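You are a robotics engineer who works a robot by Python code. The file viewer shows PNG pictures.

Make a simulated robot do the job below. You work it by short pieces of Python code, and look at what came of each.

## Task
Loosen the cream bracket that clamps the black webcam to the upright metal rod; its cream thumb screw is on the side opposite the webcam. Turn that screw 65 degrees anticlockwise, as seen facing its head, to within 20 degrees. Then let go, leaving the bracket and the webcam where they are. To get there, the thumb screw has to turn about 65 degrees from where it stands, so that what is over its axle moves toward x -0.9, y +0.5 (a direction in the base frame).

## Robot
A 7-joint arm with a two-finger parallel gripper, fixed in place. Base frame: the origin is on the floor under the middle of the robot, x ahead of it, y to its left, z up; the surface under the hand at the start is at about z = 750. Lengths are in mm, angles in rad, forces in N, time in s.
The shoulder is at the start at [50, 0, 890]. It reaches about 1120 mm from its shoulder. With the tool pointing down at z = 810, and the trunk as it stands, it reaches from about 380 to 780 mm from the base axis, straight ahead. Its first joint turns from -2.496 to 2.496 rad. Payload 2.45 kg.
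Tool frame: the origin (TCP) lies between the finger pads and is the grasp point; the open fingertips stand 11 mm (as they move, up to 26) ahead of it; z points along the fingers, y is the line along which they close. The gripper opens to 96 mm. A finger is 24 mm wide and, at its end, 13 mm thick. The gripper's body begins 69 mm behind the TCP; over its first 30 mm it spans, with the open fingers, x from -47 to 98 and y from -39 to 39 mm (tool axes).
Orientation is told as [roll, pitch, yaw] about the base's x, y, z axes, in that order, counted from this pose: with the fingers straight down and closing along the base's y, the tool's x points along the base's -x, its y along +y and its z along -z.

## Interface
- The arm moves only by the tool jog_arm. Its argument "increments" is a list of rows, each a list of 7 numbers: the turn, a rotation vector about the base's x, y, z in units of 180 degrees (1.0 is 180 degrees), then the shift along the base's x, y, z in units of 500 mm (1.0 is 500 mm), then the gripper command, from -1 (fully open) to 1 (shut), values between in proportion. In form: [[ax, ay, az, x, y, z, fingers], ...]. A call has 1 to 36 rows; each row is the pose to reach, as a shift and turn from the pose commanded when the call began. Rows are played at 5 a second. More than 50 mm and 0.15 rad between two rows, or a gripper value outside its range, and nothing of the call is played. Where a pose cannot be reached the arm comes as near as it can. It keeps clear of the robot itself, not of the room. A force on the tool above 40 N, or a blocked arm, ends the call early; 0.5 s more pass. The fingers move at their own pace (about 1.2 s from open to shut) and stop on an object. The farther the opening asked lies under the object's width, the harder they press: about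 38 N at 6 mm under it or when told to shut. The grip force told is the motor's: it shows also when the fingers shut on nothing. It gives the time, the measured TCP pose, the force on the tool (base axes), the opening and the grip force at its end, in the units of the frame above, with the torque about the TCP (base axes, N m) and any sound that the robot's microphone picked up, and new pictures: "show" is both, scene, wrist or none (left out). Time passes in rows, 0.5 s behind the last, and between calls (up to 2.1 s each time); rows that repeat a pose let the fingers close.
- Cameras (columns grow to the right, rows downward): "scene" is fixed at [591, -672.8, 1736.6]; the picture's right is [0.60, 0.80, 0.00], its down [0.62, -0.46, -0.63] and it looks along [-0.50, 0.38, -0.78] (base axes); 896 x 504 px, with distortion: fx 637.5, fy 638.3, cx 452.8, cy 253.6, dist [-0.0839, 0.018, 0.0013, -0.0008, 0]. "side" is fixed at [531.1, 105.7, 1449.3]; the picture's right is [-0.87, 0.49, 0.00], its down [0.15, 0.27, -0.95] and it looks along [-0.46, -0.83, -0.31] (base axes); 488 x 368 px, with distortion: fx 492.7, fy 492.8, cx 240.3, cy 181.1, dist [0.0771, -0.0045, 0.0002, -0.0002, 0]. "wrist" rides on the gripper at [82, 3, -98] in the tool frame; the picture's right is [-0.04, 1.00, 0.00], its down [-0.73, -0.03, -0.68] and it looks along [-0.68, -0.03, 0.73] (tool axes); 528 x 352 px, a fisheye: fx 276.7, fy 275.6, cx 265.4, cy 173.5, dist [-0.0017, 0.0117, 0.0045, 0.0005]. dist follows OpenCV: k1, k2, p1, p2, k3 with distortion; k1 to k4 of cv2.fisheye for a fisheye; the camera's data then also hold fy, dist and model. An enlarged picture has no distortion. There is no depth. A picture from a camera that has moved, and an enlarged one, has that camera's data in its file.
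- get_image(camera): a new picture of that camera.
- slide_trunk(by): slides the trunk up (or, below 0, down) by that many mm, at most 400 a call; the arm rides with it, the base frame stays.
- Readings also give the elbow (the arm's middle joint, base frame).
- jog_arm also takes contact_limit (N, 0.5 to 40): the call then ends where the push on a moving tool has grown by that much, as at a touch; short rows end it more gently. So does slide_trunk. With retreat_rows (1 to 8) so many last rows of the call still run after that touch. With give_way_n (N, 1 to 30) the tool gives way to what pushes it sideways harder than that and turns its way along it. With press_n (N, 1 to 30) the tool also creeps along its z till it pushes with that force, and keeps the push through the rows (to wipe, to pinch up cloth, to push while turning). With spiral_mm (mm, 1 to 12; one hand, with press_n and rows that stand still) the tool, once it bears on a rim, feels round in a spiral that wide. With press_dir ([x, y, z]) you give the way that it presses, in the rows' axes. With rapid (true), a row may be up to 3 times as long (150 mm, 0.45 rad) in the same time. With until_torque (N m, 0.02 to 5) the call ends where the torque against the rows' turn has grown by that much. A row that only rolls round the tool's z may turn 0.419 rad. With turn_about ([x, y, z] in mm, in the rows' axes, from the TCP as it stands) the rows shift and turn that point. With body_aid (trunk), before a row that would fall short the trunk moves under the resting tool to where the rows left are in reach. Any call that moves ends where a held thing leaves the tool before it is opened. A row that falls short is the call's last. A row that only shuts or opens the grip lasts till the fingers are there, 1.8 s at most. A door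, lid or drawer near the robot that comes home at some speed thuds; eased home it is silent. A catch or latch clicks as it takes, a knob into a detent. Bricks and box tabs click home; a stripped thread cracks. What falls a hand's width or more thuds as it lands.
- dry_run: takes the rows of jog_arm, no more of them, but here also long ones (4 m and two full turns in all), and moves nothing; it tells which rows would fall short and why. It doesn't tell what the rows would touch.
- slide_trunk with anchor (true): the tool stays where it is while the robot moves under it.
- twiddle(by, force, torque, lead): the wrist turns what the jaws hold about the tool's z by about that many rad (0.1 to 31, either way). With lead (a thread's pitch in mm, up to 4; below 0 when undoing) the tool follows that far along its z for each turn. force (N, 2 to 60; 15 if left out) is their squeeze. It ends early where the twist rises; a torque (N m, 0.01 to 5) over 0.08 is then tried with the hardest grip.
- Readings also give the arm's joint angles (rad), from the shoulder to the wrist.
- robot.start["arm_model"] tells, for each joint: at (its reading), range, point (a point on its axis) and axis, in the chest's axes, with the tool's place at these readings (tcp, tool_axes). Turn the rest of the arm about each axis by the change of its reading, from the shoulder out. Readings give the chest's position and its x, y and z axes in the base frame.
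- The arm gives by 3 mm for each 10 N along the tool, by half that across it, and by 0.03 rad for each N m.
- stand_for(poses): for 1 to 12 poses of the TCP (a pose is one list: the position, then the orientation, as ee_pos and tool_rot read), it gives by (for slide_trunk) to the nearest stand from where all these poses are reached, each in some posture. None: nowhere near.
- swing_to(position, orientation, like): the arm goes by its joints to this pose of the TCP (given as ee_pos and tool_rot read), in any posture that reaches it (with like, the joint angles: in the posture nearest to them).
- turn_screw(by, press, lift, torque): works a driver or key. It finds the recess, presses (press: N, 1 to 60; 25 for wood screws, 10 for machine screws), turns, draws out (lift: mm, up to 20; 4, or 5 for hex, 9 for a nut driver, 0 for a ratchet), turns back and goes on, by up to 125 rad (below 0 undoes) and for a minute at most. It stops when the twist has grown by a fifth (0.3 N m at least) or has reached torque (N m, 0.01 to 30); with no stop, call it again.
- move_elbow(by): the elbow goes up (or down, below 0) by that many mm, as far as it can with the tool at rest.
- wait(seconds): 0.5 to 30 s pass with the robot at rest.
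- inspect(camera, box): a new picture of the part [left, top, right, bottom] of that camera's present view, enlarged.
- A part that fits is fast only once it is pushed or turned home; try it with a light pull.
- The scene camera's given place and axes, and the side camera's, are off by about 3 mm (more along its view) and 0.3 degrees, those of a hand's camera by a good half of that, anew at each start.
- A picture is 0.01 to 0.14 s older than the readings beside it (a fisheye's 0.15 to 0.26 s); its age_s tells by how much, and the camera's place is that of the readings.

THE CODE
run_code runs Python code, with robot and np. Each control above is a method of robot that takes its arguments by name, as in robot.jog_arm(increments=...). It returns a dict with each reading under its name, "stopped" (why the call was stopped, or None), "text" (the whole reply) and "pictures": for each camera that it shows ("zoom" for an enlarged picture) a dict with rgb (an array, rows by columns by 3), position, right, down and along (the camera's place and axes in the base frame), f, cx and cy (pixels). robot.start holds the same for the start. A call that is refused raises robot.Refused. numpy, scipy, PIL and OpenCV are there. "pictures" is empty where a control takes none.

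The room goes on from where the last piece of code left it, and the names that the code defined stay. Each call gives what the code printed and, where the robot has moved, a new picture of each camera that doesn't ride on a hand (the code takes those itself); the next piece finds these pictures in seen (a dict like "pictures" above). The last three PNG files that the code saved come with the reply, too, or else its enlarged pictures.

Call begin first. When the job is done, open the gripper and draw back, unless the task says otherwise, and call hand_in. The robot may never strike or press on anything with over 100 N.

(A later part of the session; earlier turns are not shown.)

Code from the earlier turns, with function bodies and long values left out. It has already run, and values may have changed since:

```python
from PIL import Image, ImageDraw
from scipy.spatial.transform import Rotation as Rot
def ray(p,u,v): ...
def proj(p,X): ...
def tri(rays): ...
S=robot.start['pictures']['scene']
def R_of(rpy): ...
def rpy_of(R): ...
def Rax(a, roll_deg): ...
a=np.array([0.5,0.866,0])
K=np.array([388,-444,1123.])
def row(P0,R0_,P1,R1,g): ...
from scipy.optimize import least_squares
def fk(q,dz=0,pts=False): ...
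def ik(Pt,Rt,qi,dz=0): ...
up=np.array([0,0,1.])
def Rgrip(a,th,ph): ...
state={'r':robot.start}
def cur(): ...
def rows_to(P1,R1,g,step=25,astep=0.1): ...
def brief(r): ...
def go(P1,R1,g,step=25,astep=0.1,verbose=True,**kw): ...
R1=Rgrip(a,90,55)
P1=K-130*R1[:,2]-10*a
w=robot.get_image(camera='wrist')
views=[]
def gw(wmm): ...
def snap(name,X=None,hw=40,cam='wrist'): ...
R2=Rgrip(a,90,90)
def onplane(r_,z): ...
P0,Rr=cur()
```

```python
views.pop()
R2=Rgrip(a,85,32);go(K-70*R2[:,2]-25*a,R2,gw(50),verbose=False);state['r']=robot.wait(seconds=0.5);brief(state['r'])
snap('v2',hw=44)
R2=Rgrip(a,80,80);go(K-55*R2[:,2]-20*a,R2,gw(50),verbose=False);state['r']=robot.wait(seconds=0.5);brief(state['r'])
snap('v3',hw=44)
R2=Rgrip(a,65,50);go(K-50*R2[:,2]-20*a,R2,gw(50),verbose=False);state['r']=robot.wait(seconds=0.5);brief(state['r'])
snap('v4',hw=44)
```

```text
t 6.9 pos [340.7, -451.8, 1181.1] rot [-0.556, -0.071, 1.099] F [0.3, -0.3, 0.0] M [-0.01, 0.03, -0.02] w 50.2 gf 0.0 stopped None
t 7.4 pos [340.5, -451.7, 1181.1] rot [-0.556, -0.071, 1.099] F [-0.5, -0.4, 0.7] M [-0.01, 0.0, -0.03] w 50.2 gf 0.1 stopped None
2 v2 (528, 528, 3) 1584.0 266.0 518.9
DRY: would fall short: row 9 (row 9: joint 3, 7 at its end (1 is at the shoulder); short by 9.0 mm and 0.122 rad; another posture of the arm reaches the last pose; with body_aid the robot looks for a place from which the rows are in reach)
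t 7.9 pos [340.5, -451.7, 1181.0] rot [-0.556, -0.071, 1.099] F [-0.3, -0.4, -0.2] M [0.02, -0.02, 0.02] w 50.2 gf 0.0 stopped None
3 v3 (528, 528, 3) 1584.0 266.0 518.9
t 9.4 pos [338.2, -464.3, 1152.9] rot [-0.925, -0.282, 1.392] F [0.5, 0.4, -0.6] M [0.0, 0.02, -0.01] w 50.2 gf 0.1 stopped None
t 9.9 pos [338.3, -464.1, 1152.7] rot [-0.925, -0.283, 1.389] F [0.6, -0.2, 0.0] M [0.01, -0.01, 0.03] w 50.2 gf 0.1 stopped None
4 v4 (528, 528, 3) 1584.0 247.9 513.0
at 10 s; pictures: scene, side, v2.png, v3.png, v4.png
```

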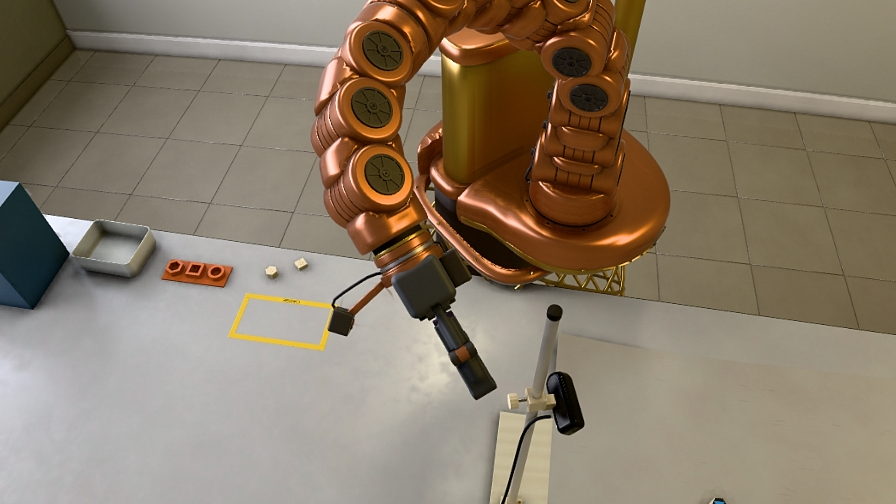

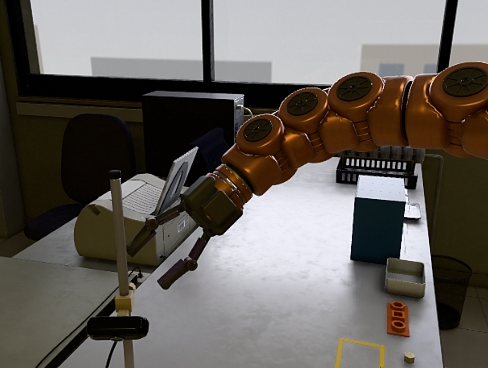

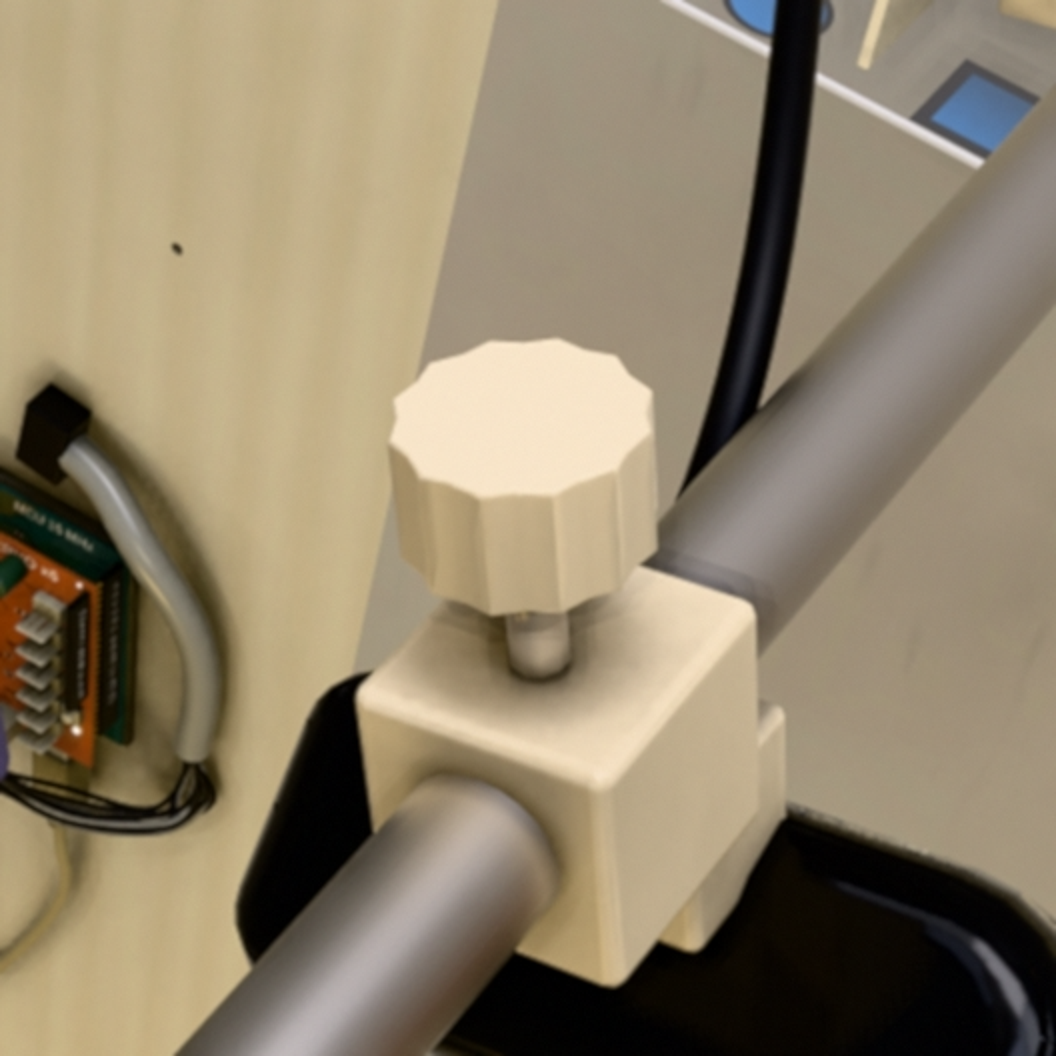

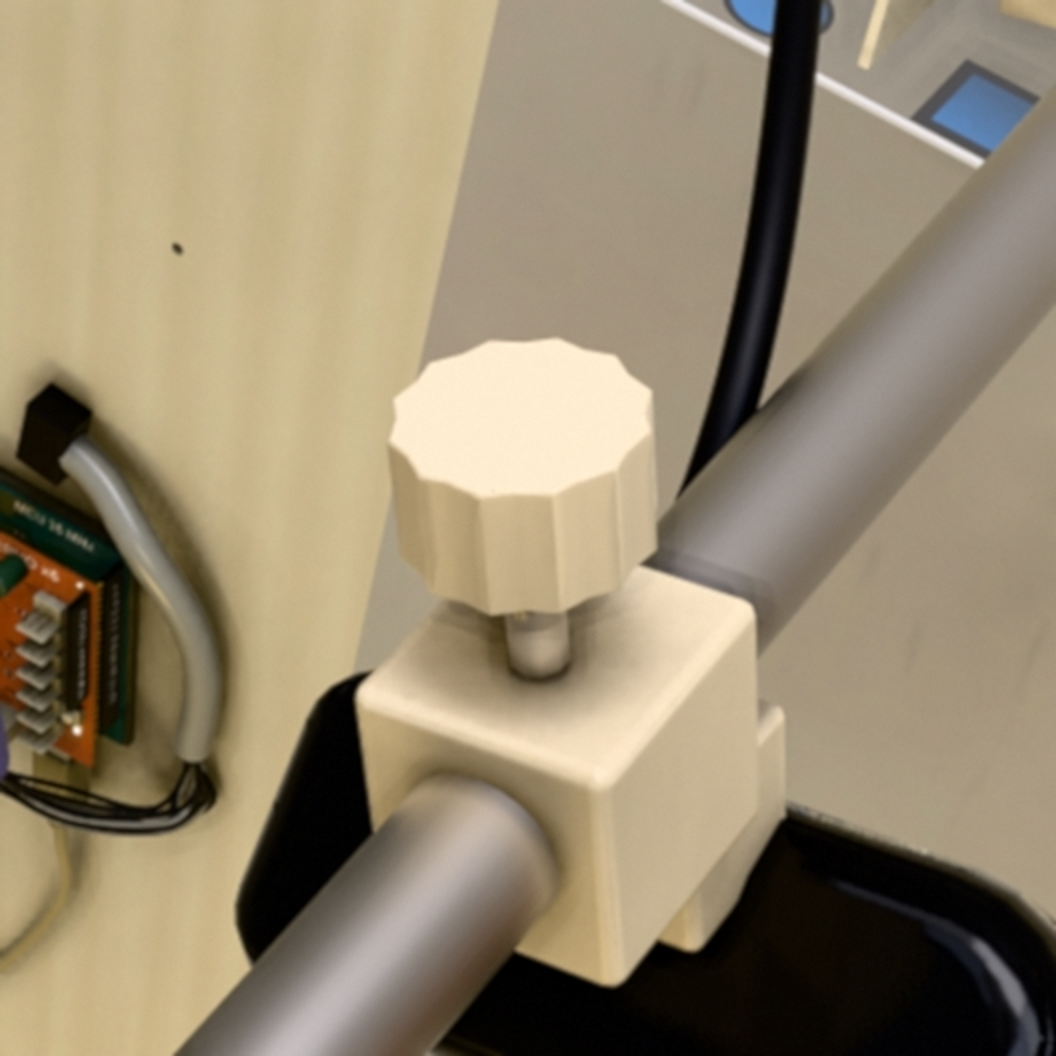

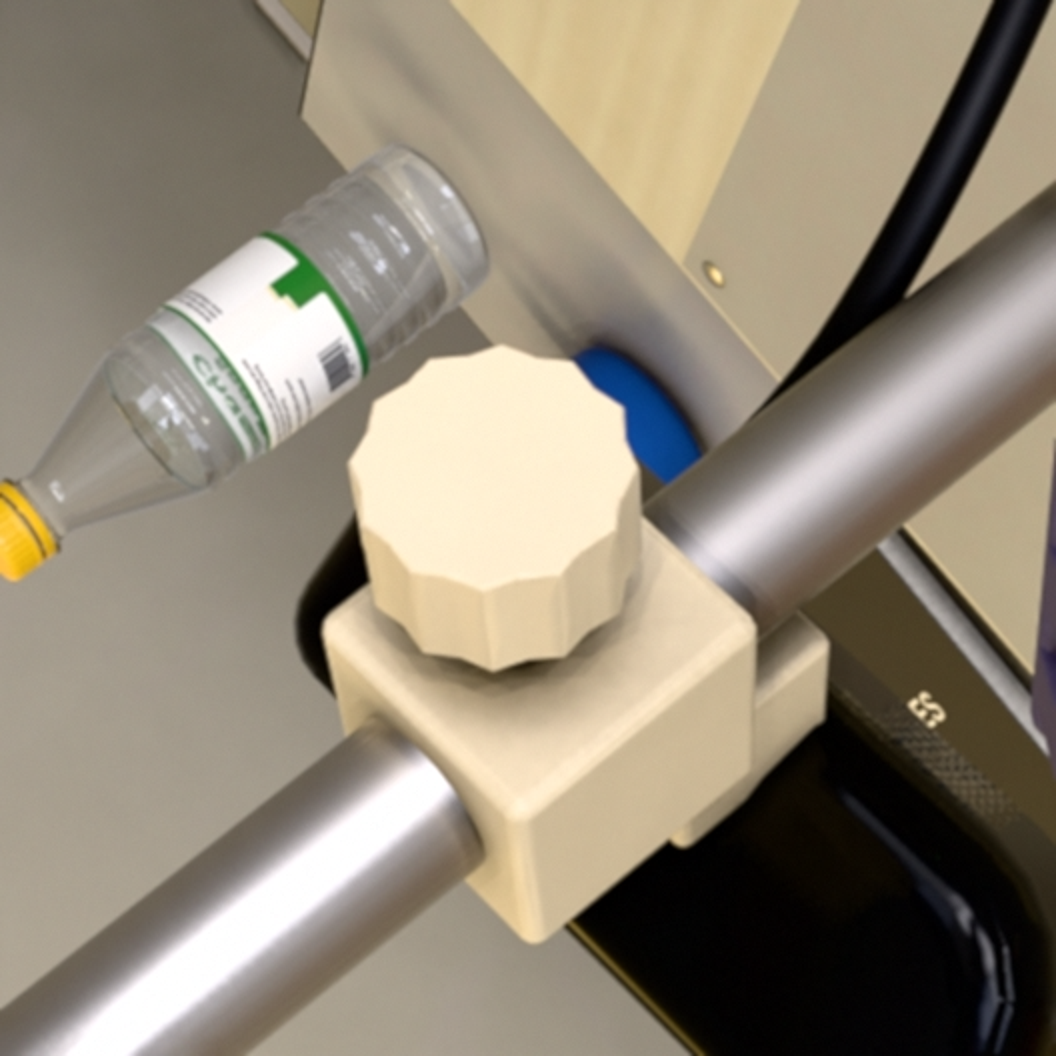

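```python
obs={0:([(344,376),(353,399),(388,413),(448,419),(517,412),(573,393),(599,372),(590,346),(551,329),(491,324),(425,331),(371,350)],[(361,536),(396,552),(456,559),(525,554),(579,535),(606,507)]),
1:([(337,379),(343,414),(386,442),(457,454),(535,446),(599,419),(628,383),(619,346),(575,319),(507,309),(434,316),(371,341)],[(356,550),(397,582),(466,595),(542,587),(604,561),(634,523)]),
2:([(390,440),(394,403),(429,366),(489,342),(558,339),(616,355),(652,390),(651,433),(616,470),(554,494),(483,497),(421,478)],[(402,556),(435,595),(492,615),(560,612),(620,588),(656,548)]),
4:([(348,466),(373,404),(429,361),(502,345),(574,361),(624,406),(639,468),(617,533),(562,577),(486,591),(413,575),(361,529)],[(375,605),(421,654),(494,672),(565,657)])}
def axis_of(yaw,pit): return np.array([np.cos(yaw)*np.cos(pit),np.sin(yaw)*np.cos(pit),np.sin(pit)])
def ridges(C,ax,rad,ph,depth=0):
    left=np.cross(up,ax);left/=np.linalg.norm(left);u=np.cross(ax,left)
    an=ph+np.arange(12)*np.pi/6
    return C+depth*ax+rad*(np.cos(an)[:,None]*u+np.sin(an)[:,None]*left)
def camcorr(v,dc,key='z'):
    z=dict(v[key]);Rt=v['pose'][1]
    dR=Rot.from_rotvec(Rt@dc[3:6]).as_matrix()
    z['position']=np.array(z['position'])+Rt@dc[:3]
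    for k in ('right','down','along'): z[k]=dR@np.array(z[k])
    return z
def p2(z,X): return (proj(z,X)+0.5)*2-0.5
for i in obs:
    v=views[i];Pt,Rt=v['pose'];print(i,Rt.T@(v['z']['position']-Pt),Rt.T@v['z']['along'])
cen=[ray(views[i]['z'],*(np.mean(obs[i][0],0)/2)) for i in obs]
C0,res=tri(cen);print(C0,res)
def resid(x,usecal=True,sp=0.25):
    C=x[:3];ax=axis_of(x[3],x[4]);rad,th,ph=x[5:8];dc=x[8:14]
    out=[]
    for n,(i,(top,bot)) in enumerate(obs.items()):
        z=camcorr(views[i],dc)
        z['position']=z['position']+x[14+3*n:17+3*n]
        for pts,dep in ((top,0),(bot,th)):
            uv=p2(z,ridges(C,ax,rad,ph,dep))
            for p in pts:
                d=uv-np.array(p);out+=list(d[np.argmin((d**2).sum(1))]/1.5)
    return np.r_[out,dc[:3]/(1.5 if usecal else 1e-3),dc[3:]/(0.003 if usecal else 1e-6),x[14:]/sp]
for usecal in (False,True):
    best=None
    for ph in (0,0.17,0.35):
        s=least_squares(resid,np.r_[C0,np.radians(60),0,8,9,ph,np.zeros(6),np.zeros(12)],args=(usecal,))
        if best is None or s.cost<best.cost: best=s
    x=best.x;sd=np.sqrt(np.diag(np.linalg.inv(best.jac.T@best.jac)))
    print('cost',best.cost,'C',x[:3],'yaw,pit',np.degrees(x[3:5]),'rad,th',x[5:7],'phase',np.degrees(x[7])%30,'dc',x[8:14],'\nper view',x[14:].reshape(-1,3),'\nsd',sd[:14])
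fit=x
```

```text
0 [ 81.928   3.628 -96.895] [-0.679 -0.029  0.733]
1 [ 81.106   4.353 -97.484] [-0.679 -0.028  0.733]
2 [ 82.004   3.614 -97.989] [-0.678 -0.029  0.735]
4 [ 81.331   3.485 -97.394] [-0.678 -0.024  0.735]
[ 384.056 -448.145 1126.676] [0.8960195833085448, 0.27554359066329753, 0.8307697355697051, 0.5996014807942666]
cost 76.9691123768443 C [ 384.232 -448.2   1126.594] yaw,pit [61.516 -0.06 ] rad,th [8.121 8.699] phase 15.871054409800196 dc [-0. -0. -0. -0. -0.  0.] 
per view [[-0.326  0.281 -0.801]
 [ 0.031 -0.012  0.268]
 [ 0.396 -0.71   0.229]
 [-0.101  0.441  0.305]] 
sd [0.384 0.155 0.257 0.002 0.002 0.024 0.035 0.002 0.001 0.001 0.001 0.
 0.    0.   ]
cost 70.60331707112506 C [ 384.879 -446.92  1127.786] yaw,pit [61.502 -0.006] rad,th [8.153 8.726] phase 15.576645833461154 dc [-1.212 -1.658 -1.302 -0.005  0.     0.001] 
per view [[-0.168  0.214 -0.458]
 [ 0.011 -0.054  0.261]
 [ 0.153 -0.512  0.142]
 [ 0.003  0.351  0.055]] 
sd [0.712 0.936 0.791 0.004 0.003 0.047 0.054 0.003 1.105 0.964 1.042 0.002
 0.002 0.003]
at 10 s; pictures: none, as the robot has not moved
```

```python
C=fit[:3].copy();a=axis_of(fit[3],0.0);dc=fit[8:14].copy();RAD,TH=fit[5:7]
left=np.cross(up,a)
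def loc(X): d=X-C;return np.array([d@a,d@left,d@up])
def T(d):
    X,res=tri([ray(camcorr(views[i],dc),(u+.5)/2-.5,(v+.5)/2-.5) for i,(u,v) in d.items()]);return loc(X),np.round(res,2)
print('shank base',T({0:(489,660),1:(503,668),2:(539,656)}))
print('near corner',T({0:(479,750),1:(488,797),2:(600,778),4:(521,812)}))
print('left corner',T({0:(321,665),1:(315,666),2:(358,692),4:(324,622)}))
print('right corner',T({0:(714,661),1:(757,672),2:(755,604),4:(754,622)}))
print('near back corner',T({0:(496,1003),1:(510,1044),2:(614,985),4:(533,942)}))
THETA=82;BACK=9;AX=0.5
def grip_pose(ph,back=BACK,ax=AX,th=None):
    R=Rgrip(a,THETA if th is None else th,ph);return C+ax*a-back*R[:,2],R
P0,Rr=cur()
for th in (80,82,85):
    rows=[row(P0,Rr,*grip_pose(30.7,60,-15,th),0)]+[row(P0,Rr,*grip_pose(ph,th=th),0) for ph in np.arange(30.7,101,5)]
    print(th,robot.dry_run(increments=rows)['text'])
r=go(*grip_pose(30.7,55,-15),gw(26),verbose=False);state['r']=robot.wait(seconds=1);print(state['r']['text'])
z=robot.inspect(camera='wrist',box=[185,60,345,220])['pictures']['zoom'];zf=dict(z=z,pose=cur())
Image.fromarray(z['rgb']).resize((1056,1056),Image.BICUBIC).save('f.png');print(z['rgb'].shape)
z=robot.inspect(camera='scene',box=[380,220,640,450])['pictures']['zoom'];Image.fromarray(z['rgb']).save('s.png')
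z=robot.inspect(camera='side',box=[70,150,270,350])['pictures']['zoom'];Image.fromarray(z['rgb']).resize((976,744),Image.BICUBIC).save('d.png')
```

```text
shank base (array([18.135,  1.018,  0.842]), array([0.42, 0.39, 0.08]))
near corner (array([19.823,  8.954,  7.279]), array([0.4 , 0.14, 0.41, 0.29]))
left corner (array([20.041, -9.305,  7.446]), array([0.57, 0.22, 0.52, 0.39]))
right corner (array([ 19.435,   9.308, -11.688]), array([0.55, 0.18, 0.71, 0.5 ]))
near back corner (array([37.865,  9.237,  7.516]), array([0.39, 0.28, 0.53, 0.34]))
80 would fall short: row 12, 13, 14, 15, 16 (row 12: joint 3, 7 at its end (1 is at the shoulder); short by 3.0 mm and 0.14 rad; another posture of the arm reaches the last pose; with body_aid the robot looks for a place from which the rows are in reach)
82 would fall short: row 12, 13, 14, 15, 16 (row 12: joint 3, 7 at its end (1 is at the shoulder); short by 3.0 mm and 0.122 rad; another posture of the arm reaches the last pose; with body_aid the robot looks for a place from which the rows are in reach)
85 would fall short: row 12, 13, 14, 15, 16 (row 12: joint 3, 7 at its end (1 is at the shoulder); short by 3.0 mm and 0.122 rad; another posture of the arm reaches the last pose; with body_aid the robot looks for a place from which the rows are in reach)
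t 11.4 pos [348.8, -451.6, 1174.5] rot [-0.539, -0.112, 1.144] F [0.5, 0.3, 0.5] M [0.02, 0.05, 0.03] w 26.0 gf 0.0 stopped None
t: 12.4
ee_pos: [348.7, -451.6, 1174.5]
tool_rot: [-0.541, -0.115, 1.146]
wrist_force: [-0.8, -1.0, 0.4]
mean force: [-0.1, 0.11, -0.14]
moment: [0.03, -0.02, 0.0]
gripper_width: 26.0
finger_force: 0.1
joint angles: [0.949, 0.072, 0.199, 0.335, 0.03, 0.398, -2.234]
elbow: [89.8, -230.7, 1428.6]
trunk travel left (down, up): [-550.0, 90.0]
chest position: [-0.2, 0.0, 974.6]
chest axes: [[1.0, 0.0, 0.0], [0.0, 1.0, 0.0001], [0.0, -0.0001, 1.0]]
(528, 528, 3)
at 12 s; pictures: scene, side, f.png, s.png, d.png
```

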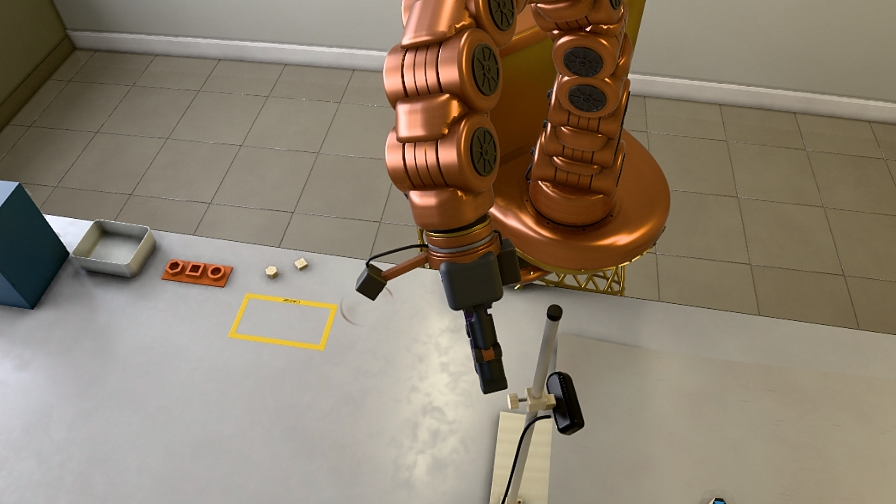

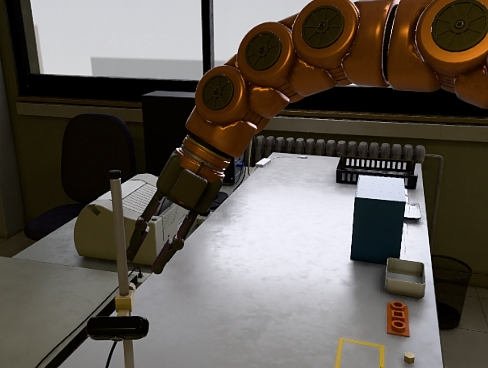

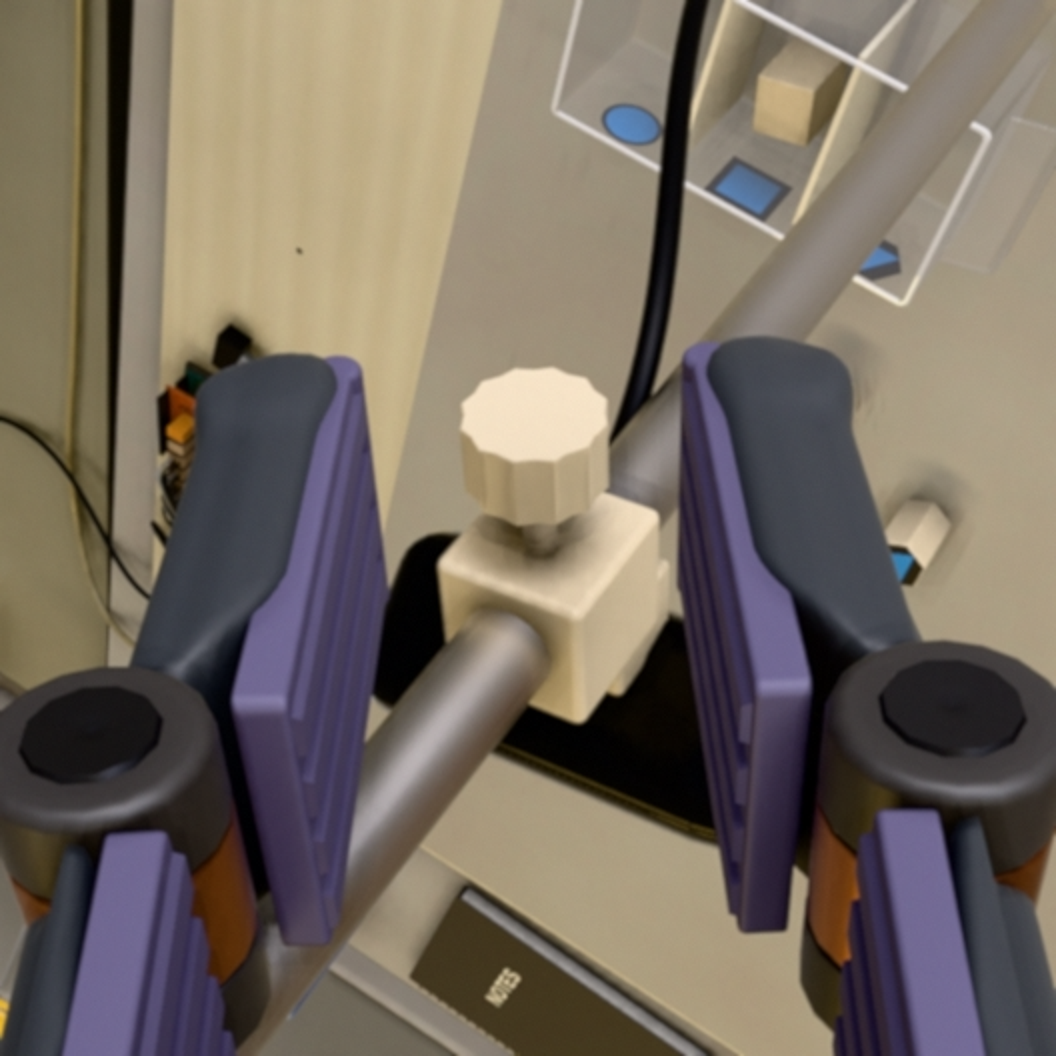

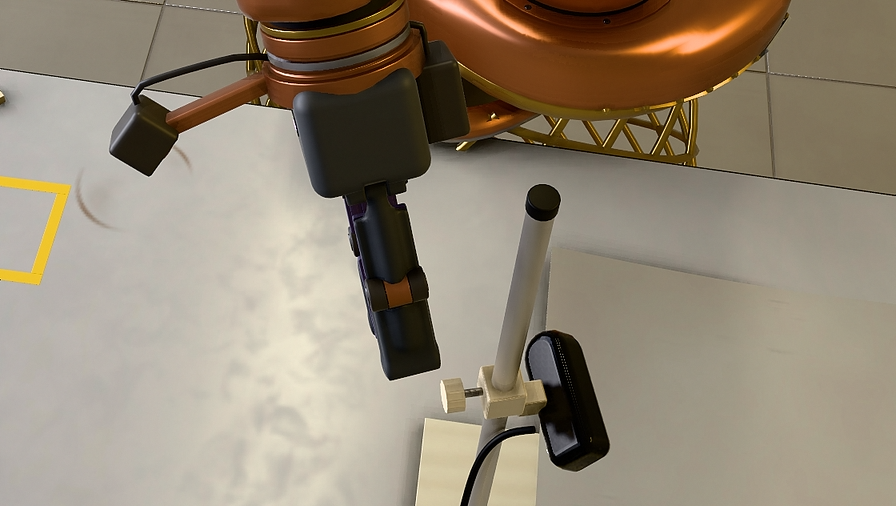

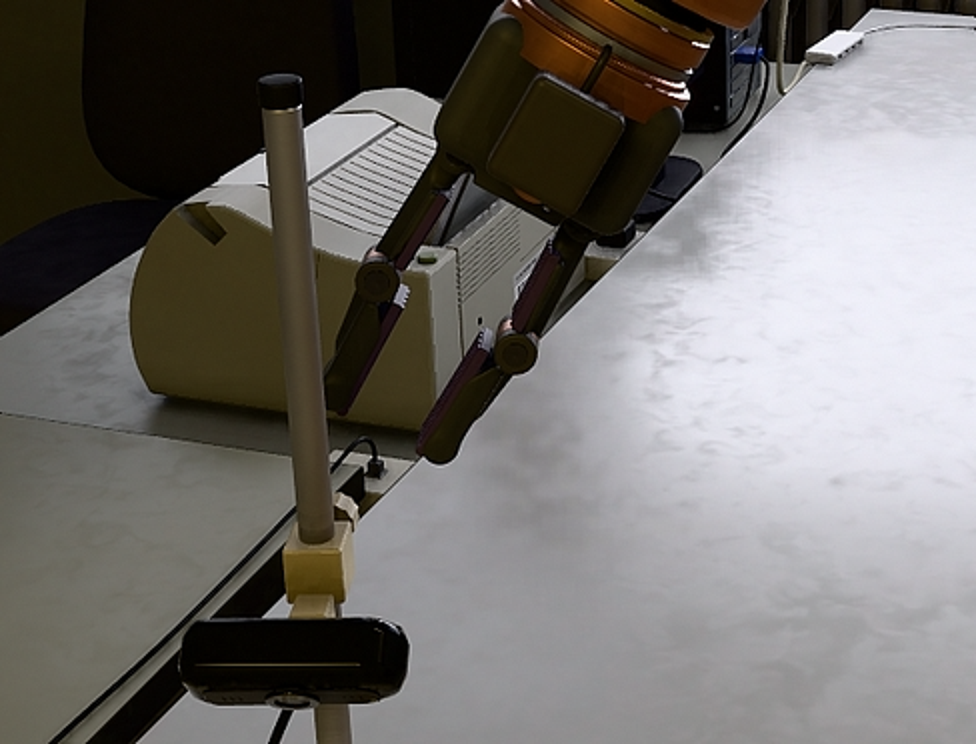

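```python
def tool_pt(v,u,vv,xplane,dc_):
    z=camcorr(v,dc_);o,d=ray(z,(u+.5)/2-.5,(vv+.5)/2-.5);Pt,Rt=v['pose']
    o=Rt.T@(o-Pt);d=Rt.T@d
    return o+d*(xplane-o[0])/d[0]
print(zf['pose'][1].T@(zf['z']['position']-zf['pose'][0]))
for dd in (np.zeros(6),dc):
    for nm,l,r_,xp in (('cap',(91,733),(953,707),13),('padrear',(287,702),(757,690),11),('padrear out',(233,702),(810,688),11),('tip',(358,365),(685,352),11),('padrear far',(331,941),(741,928),-11)):
        A=tool_pt(zf,*l,xp,dd);B=tool_pt(zf,*r_,xp,dd);print(nm,A,B,'mid y',round((A[1]+B[1])/2,2))
    print()
def overlay(z,pose,name,ph,Cc=None):
    zc=camcorr(dict(z=z,pose=pose),dc)
    im=Image.fromarray(z['rgb']).resize((1056,1056),Image.BICUBIC);dr=ImageDraw.Draw(im)
    for u,v in p2(zc,ridges(C if Cc is None else Cc,a,RAD,ph)): dr.ellipse([u-3,v-3,u+3,v+3],outline='red')
    im.save(name)
r=go(*grip_pose(30.7,30,-3),gw(26),step=8,verbose=False,contact_limit=4);state['r']=robot.wait(seconds=1);print(state['r']['text'])
z=robot.inspect(camera='wrist',box=[215,90,315,190])['pictures']['zoom'];zg=dict(z=z,pose=cur())
overlay(z,cur(),'f.png',fit[7])
z=robot.inspect(camera='scene',box=[380,220,640,450])['pictures']['zoom'];Image.fromarray(z['rgb']).save('s.png')
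z=robot.inspect(camera='side',box=[70,150,270,350])['pictures']['zoom'];Image.fromarray(z['rgb']).resize((976,744),Image.BICUBIC).save('d.png')
```

```text
[ 80.959   1.629 -97.147]
cap [ 13.    -28.111 -20.204] [ 13.     24.916 -20.258] mid y -1.6
padrear [ 11.    -16.704 -15.507] [ 11.     13.541 -15.77 ] mid y -1.58
padrear out [ 11.    -20.231 -15.34 ] [ 11.     16.925 -15.736] mid y -1.65
tip [ 11.    -15.275  27.335] [11.    11.961 27.522] mid y -1.66
padrear far [-11.    -16.406 -16.752] [-11.     13.453 -16.591] mid y -1.48

cap [ 13.    -28.914 -22.674] [ 13.     23.175 -23.072] mid y -2.87
padrear [ 11.    -17.687 -18.093] [ 11.     12.037 -18.548] mid y -2.83
padrear out [ 11.    -21.155 -17.905] [ 11.     15.362 -18.537] mid y -2.9
tip [ 11.    -16.055  24.017] [11.    10.716 24.006] mid y -2.67
padrear far [-11.    -17.496 -18.99 ] [-11.     11.975 -19.018] mid y -2.76

t 14.1 pos [368.1, -445.8, 1152.9] rot [-0.541, -0.115, 1.146] F [0.7, -1.5, 0.1] M [0.0, -0.01, 0.03] w 26.0 gf 0.0 stopped None
t: 15.1
ee_pos: [368.1, -445.9, 1152.8]
tool_rot: [-0.541, -0.115, 1.146]
wrist_force: [-0.5, 0.2, -0.5]
mean force: [-0.08, -0.37, 0.0]
moment: [0.01, 0.02, 0.02]
gripper_width: 26.0
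finger_force: 0.0
joint angles: [0.955, 0.077, 0.175, 0.356, 0.08, 0.368, -2.241]
elbow: [106.6, -230.2, 1420.3]
trunk travel left (down, up): [-550.0, 90.0]
chest position: [0.8, 0.6, 975.7]
chest axes: [[1.0, 0.0, 0.0], [0.0, 1.0, 0.0001], [0.0, -0.0001, 1.0]]
at 15 s; pictures: scene, side, f.png, s.png, d.png
```

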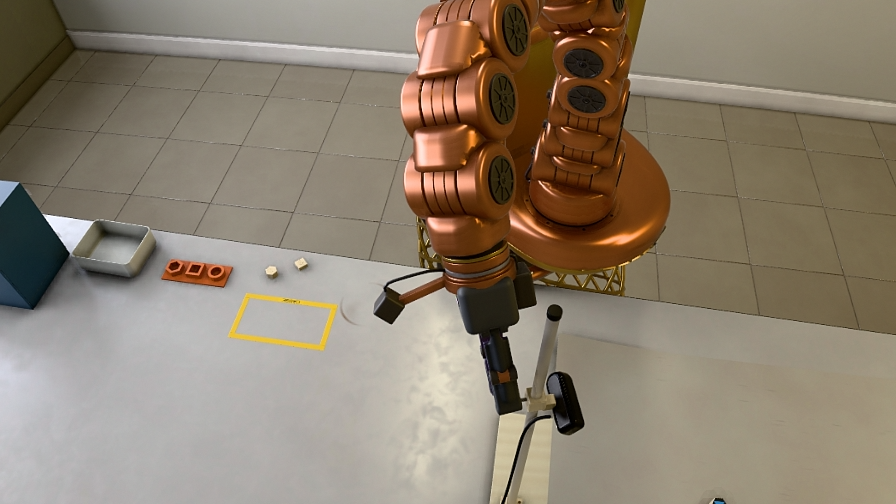

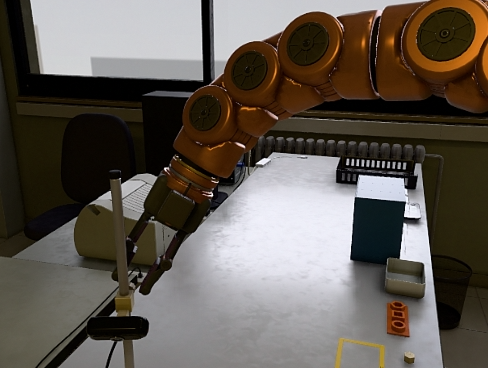

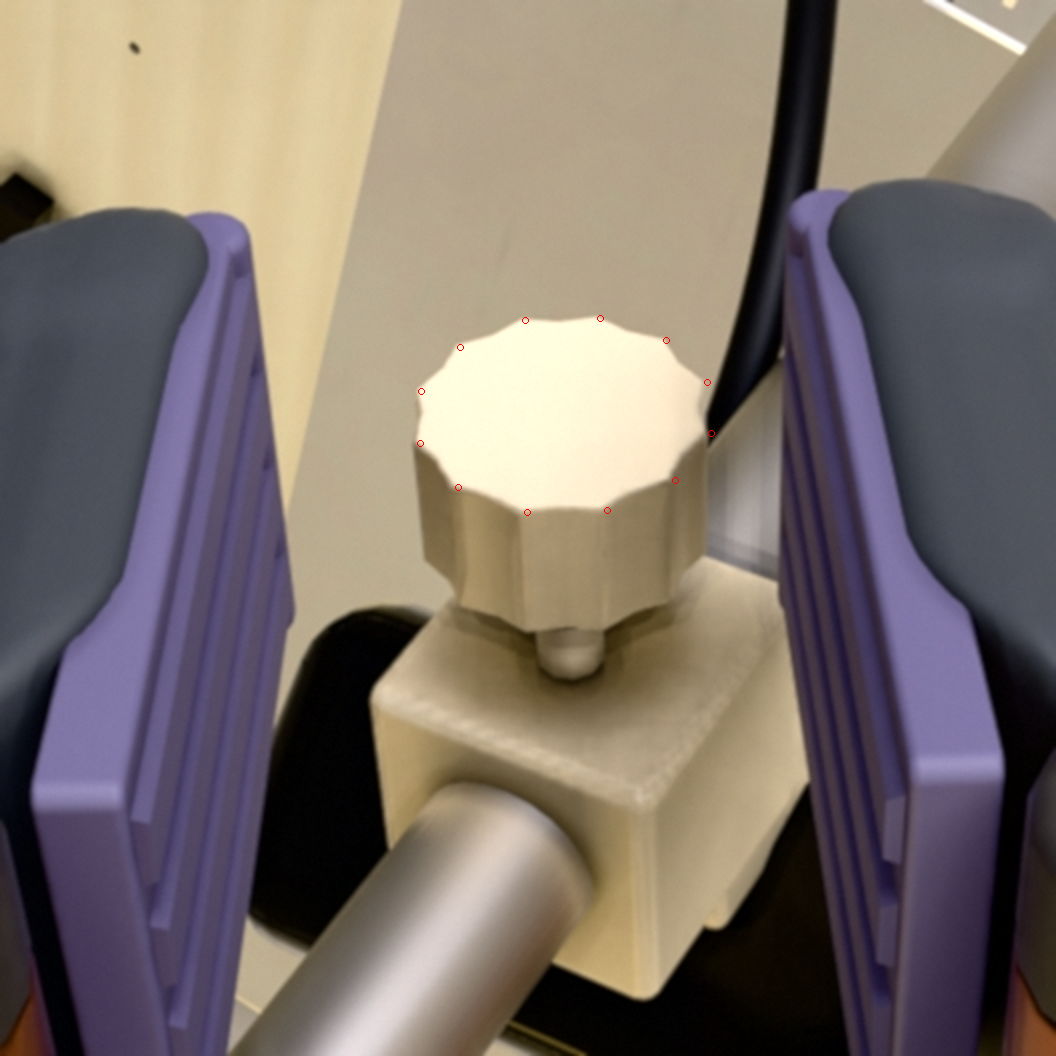

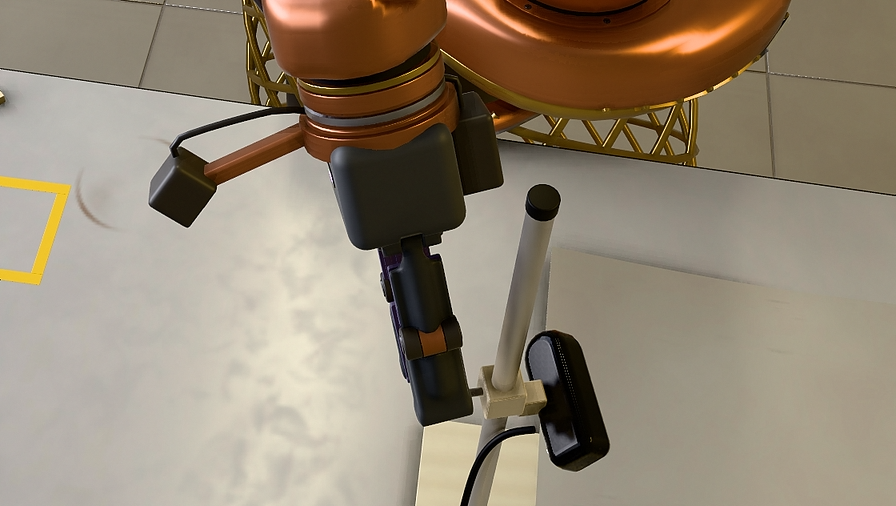

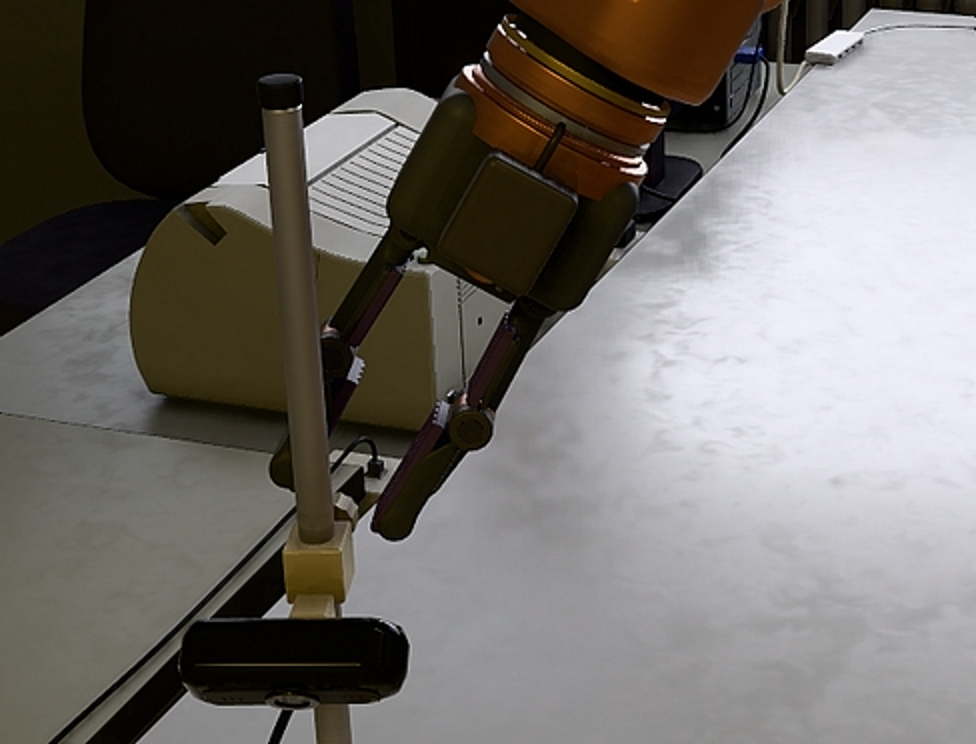

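```python
from scipy.ndimage import map_coordinates, gaussian_filter
allv=views+[zf,zg]
cp=np.mean([v['pose'][1].T@(v['z']['position']-v['pose'][0]) for v in allv],0)
cR=Rot.from_matrix([v['pose'][1].T@np.stack([v['z'][k] for k in ('right','down','along')],1) for v in allv]).mean().as_matrix()
print(cp,cR.T)
def tcam(z):
    return dict(position=cp.copy(),right=cR[:,0],down=cR[:,1],along=cR[:,2],f=z['f'],cx=z['cx'],cy=z['cy'])
def tp(z,u,v,xp):
    o,d=ray(tcam(z),(u+.5)/2-.5,(v+.5)/2-.5);return o+d*(xp-o[0])/d[0]
ms=[]
for z_,nm,l,r_,xp in ((zf['z'],'cap',(91,733),(953,707),13),(zf['z'],'padrear',(287,702),(757,690),11),(zf['z'],'padrear out',(233,702),(810,688),11),(zf['z'],'tip',(358,365),(685,352),11),(zf['z'],'far',(331,941),(741,928),-11),
    (zg['z'],'padrear',(124,795),(910,768),11),(zg['z'],'out',(32,797),(1003,765),11),(zg['z'],'tip',(248,236),(788,214),11),(zg['z'],'tipfar',(295,612),(777,597),-11)):
    A=tp(z_,*l,xp);B=tp(z_,*r_,xp);ms.append((A[1]+B[1])/2);print(nm,A,B,round(ms[-1],2))
cp[1]-=np.mean(ms);print('cp',cp)
def face_fit(z,pose,ph0,Cg=None,name=None,depth=0.42):
    # returns knob-face centre in tool frame and ridge phase (deg, in the world via the read orientation)
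    Pt,Rt=pose;cam=tcam(z)
    at=Rt.T@a;lt=Rt.T@left;ut=Rt.T@up
    c0=Rt.T@((C if Cg is None else Cg)-Pt)
    g=gaussian_filter(z['rgb'].astype(float).mean(2),0.7)
    an=np.linspace(0,2*np.pi,240,endpoint=False)
    def outline(c,ph,an,dr=0,dep=depth):
        s=((an-ph)%(np.pi/6))/(np.pi/6)
        r=RAD-dep*4*s*(1-s)+dr
        return c+r[:,None]*(np.cos(an)[:,None]*ut+np.sin(an)[:,None]*lt)
    c=c0.copy();ph=np.radians(ph0)
    # coarse search
    best=(-1e9,)
    for dy in np.arange(-4,4.1,0.5):
        for dz in np.arange(-5,5.1,0.5):
            cc=c0+[0,dy,dz]
            i_=proj(cam,outline(cc,ph,an[::3],-0.6));o_=proj(cam,outline(cc,ph,an[::3],0.6))
            sc=np.mean(np.clip(map_coordinates(g,i_[:,::-1].T,order=1)-map_coordinates(g,o_[:,::-1].T,order=1),-30,30))
            if sc>best[0]: best=(sc,cc)
    c=best[1];dep=depth
    for it,wd in enumerate((1.0,0.7,0.5)):
        drs=np.linspace(-wd,wd,41)
        UV=np.array([proj(cam,outline(c,ph,an,d,dep)) for d in drs])
        I=map_coordinates(g,[UV[...,1],UV[...,0]],order=1)
        G=-np.gradient(I,axis=0);k=G.argmax(0);ok=(k>1)&(k<39)&(G.max(0)>0.25*np.median(G.max(0)))
        E=UV[k,np.arange(len(an))][ok]
        dirs=np.array([ray(cam,*e)[1] for e in E])
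        def f(x):
            cc=x[:3];X=cp+dirs*(((cc-cp)@at)/(dirs@at))[:,None]-cc
            th=np.arctan2(X@lt,X@ut);s=((th-x[3])%(np.pi/6))/(np.pi/6)
            return np.linalg.norm(X,axis=1)-(RAD-x[4]*4*s*(1-s))
        ss=[least_squares(f,np.r_[c,p_,depth],loss='soft_l1',f_scale=0.05,bounds=([-99]*4+[0.25],[99]*4+[0.8])) for p_ in (ph,ph-0.15,ph+0.15)]
        s=min(ss,key=lambda s:s.cost);c=s.x[:3];ph=s.x[3];dep=s.x[4]
    if name:
        im=Image.fromarray(z['rgb']).resize((1056,1056),Image.BICUBIC);dr=ImageDraw.Draw(im)
        for u,v in p2(cam,outline(c,ph,ph+np.arange(12)*np.pi/6,0,dep)): dr.ellipse([u-3,v-3,u+3,v+3],outline='red')
        im.save(name)
    return c,np.degrees(ph),dep,np.median(np.abs(s.fun))
for v in allv:
    c,ph,dep,e=face_fit(v['z'],v['pose'],15.6,name='f.png')
    print(c,'world',v['pose'][0]+v['pose'][1]@c,round(ph,1),round(dep,2),round(e,3))
```

```text
[ 81.702   3.177 -97.608] [[-0.041  0.999 -0.001]
 [-0.734 -0.03  -0.679]
 [-0.678 -0.027  0.734]]
cap [ 13.    -27.136 -19.748] [ 13.     26.505 -19.801] -0.32
padrear [ 11.    -15.592 -15.019] [ 11.     14.994 -15.285] -0.3
padrear out [ 11.    -19.162 -14.849] [ 11.     18.415 -15.251] -0.37
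tip [ 11.    -14.222  28.359] [11.    13.33  28.527] -0.45
far [-11.    -15.267 -16.492] [-11.     14.847 -16.318] -0.21
padrear [ 11.    -15.558 -15.179] [ 11.     14.968 -15.032] -0.3
out [ 11.    -19.167 -15.127] [ 11.     18.552 -15.026] -0.31
tip [ 11.    -13.883  27.492] [11.    13.142 27.713] -0.37
tipfar [-11.    -13.558  25.432] [-11.     12.852  25.353] -0.35
cp [ 81.702   3.507 -97.608]
Traceback (most recent call last):
  File "code12", line 55, in <module>
    c,ph,dep,e=face_fit(v['z'],v['pose'],15.6,name='f.png')
               ~~~~~~~~^^^^^^^^^^^^^^^^^^^^^^^^^^^^^^^^^^^^
  File "code12", line 47, in face_fit
    ss=[least_squares(f,np.r_[c,p_,depth],loss='soft_l1',f_scale=0.05,bounds=([-99]*4+[0.25],[99]*4+[0.8])) for p_ in (ph,ph-0.15,ph+0.15)]
        ~~~~~~~~~~~~~^^^^^^^^^^^^^^^^^^^^^^^^^^^^^^^^^^^^^^^^^^^^^^^^^^^^^^^^^^^^^^^^^^^^^^^^^^^^^^^^^^^^^^
ValueError: Initial guess is outside of provided bounds
at 15 s; pictures: none, as the robot has not moved
```

```python
for v in allv[1:]:
    c,ph,dep,e=face_fit(v['z'],v['pose'],15.6,name='f.png')
    print(c,'world',v['pose'][0]+v['pose'][1]@c,round(ph,1),round(dep,2),round(e,3))
```

```text
[-4.336 -2.736 56.216] world [ 383.69  -449.199 1127.113] 15.3 0.53 0.049
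[-19.396  -1.182  66.628] world [ 383.316 -447.368 1126.648] 15.3 0.55 0.069
[-19.372  -1.21   66.612] world [ 383.317 -447.399 1126.575] 15.4 0.56 0.054
[-14.761  -0.523  52.697] world [ 384.144 -449.23  1126.769] 15.4 0.58 0.027
[-12.986   0.053  59.408] world [ 384.26  -447.109 1125.375] 15.6 0.49 0.073
[-2.914  1.642 32.069] world [ 384.398 -446.526 1124.987] 15.3 0.51 0.046
at 15 s; pictures: f.png
```

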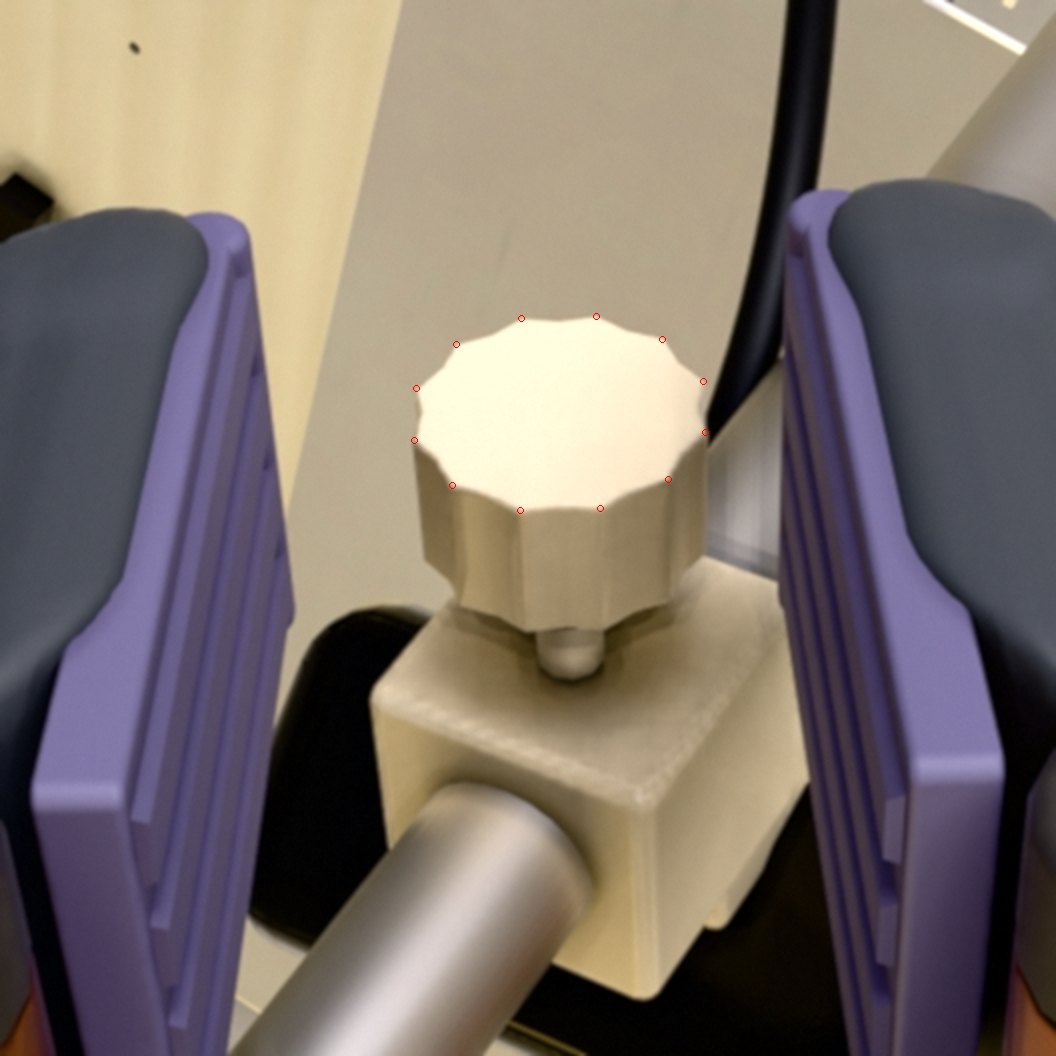

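```python
PH=15.4;log=[]
def look(name='f.png',ph=None,cg=None):
    state['r']=robot.wait(seconds=0.6);r=state['r']
    z=robot.inspect(camera='wrist',box=[215,105,315,205])['pictures']['zoom']
    c,p,dep,e=face_fit(z,cur(),PH if ph is None else ph,Cg=cg,name=name)
    Rt=cur()[1];F=np.array(r.get('mean force',r['wrist_force']))
    print('face(tool)',c,'phase',round(p,1),'fit',round(dep,2),round(e,3),'| F(tool)',Rt.T@F,'M.a',round(float(np.array(r['moment'])@a),3),'w',r['gripper_width'],'gf',r['finger_force'],'phi',round(phi(),1))
    log.append(dict(z=z,pose=cur(),c=c,ph=p,r=r))
    return c,p
def phi():
    t=cur()[1][:,2];return float(np.degrees(np.arctan2(-t@left,-t@up)))
def shift_tool(d,g,n=None,**kw):
    Rt=cur()[1];dw=Rt@np.array(d,float);n=n or int(max(1,np.ceil(np.linalg.norm(dw)/5)))
    r=robot.jog_arm(increments=[[0,0,0,*map(float,dw*k/n/500),float(g)] for k in range(1,n+1)],**kw);state['r']=r;brief(r);return r
C=np.array([384.2,-447.4,1126.])
TGT=np.array([0,0,11.])
shift_tool(c-TGT,gw(26),contact_limit=3)
c,p=look()
z=robot.inspect(camera='scene',box=[380,220,640,450])['pictures']['zoom'];Image.fromarray(z['rgb']).save('s.png')
z=robot.inspect(camera='side',box=[70,150,270,350])['pictures']['zoom'];Image.fromarray(z['rgb']).resize((976,744),Image.BICUBIC).save('d.png')
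```

```text
t 16.6 pos [380.0, -444.9, 1135.0] rot [-0.541, -0.115, 1.146] F [0.4, -0.6, 0.4] M [0.0, 0.0, -0.03] w 26.0 gf 0.1 stopped None
face(tool) [-0.138  0.2   11.137] phase 15.3 fit 0.52 0.049 | F(tool) [ 0.142  0.356 -0.515] M.a -0.014 w 26.0 gf 0.1 phi 30.7
at 17 s; pictures: scene, side, f.png, s.png, d.png
```

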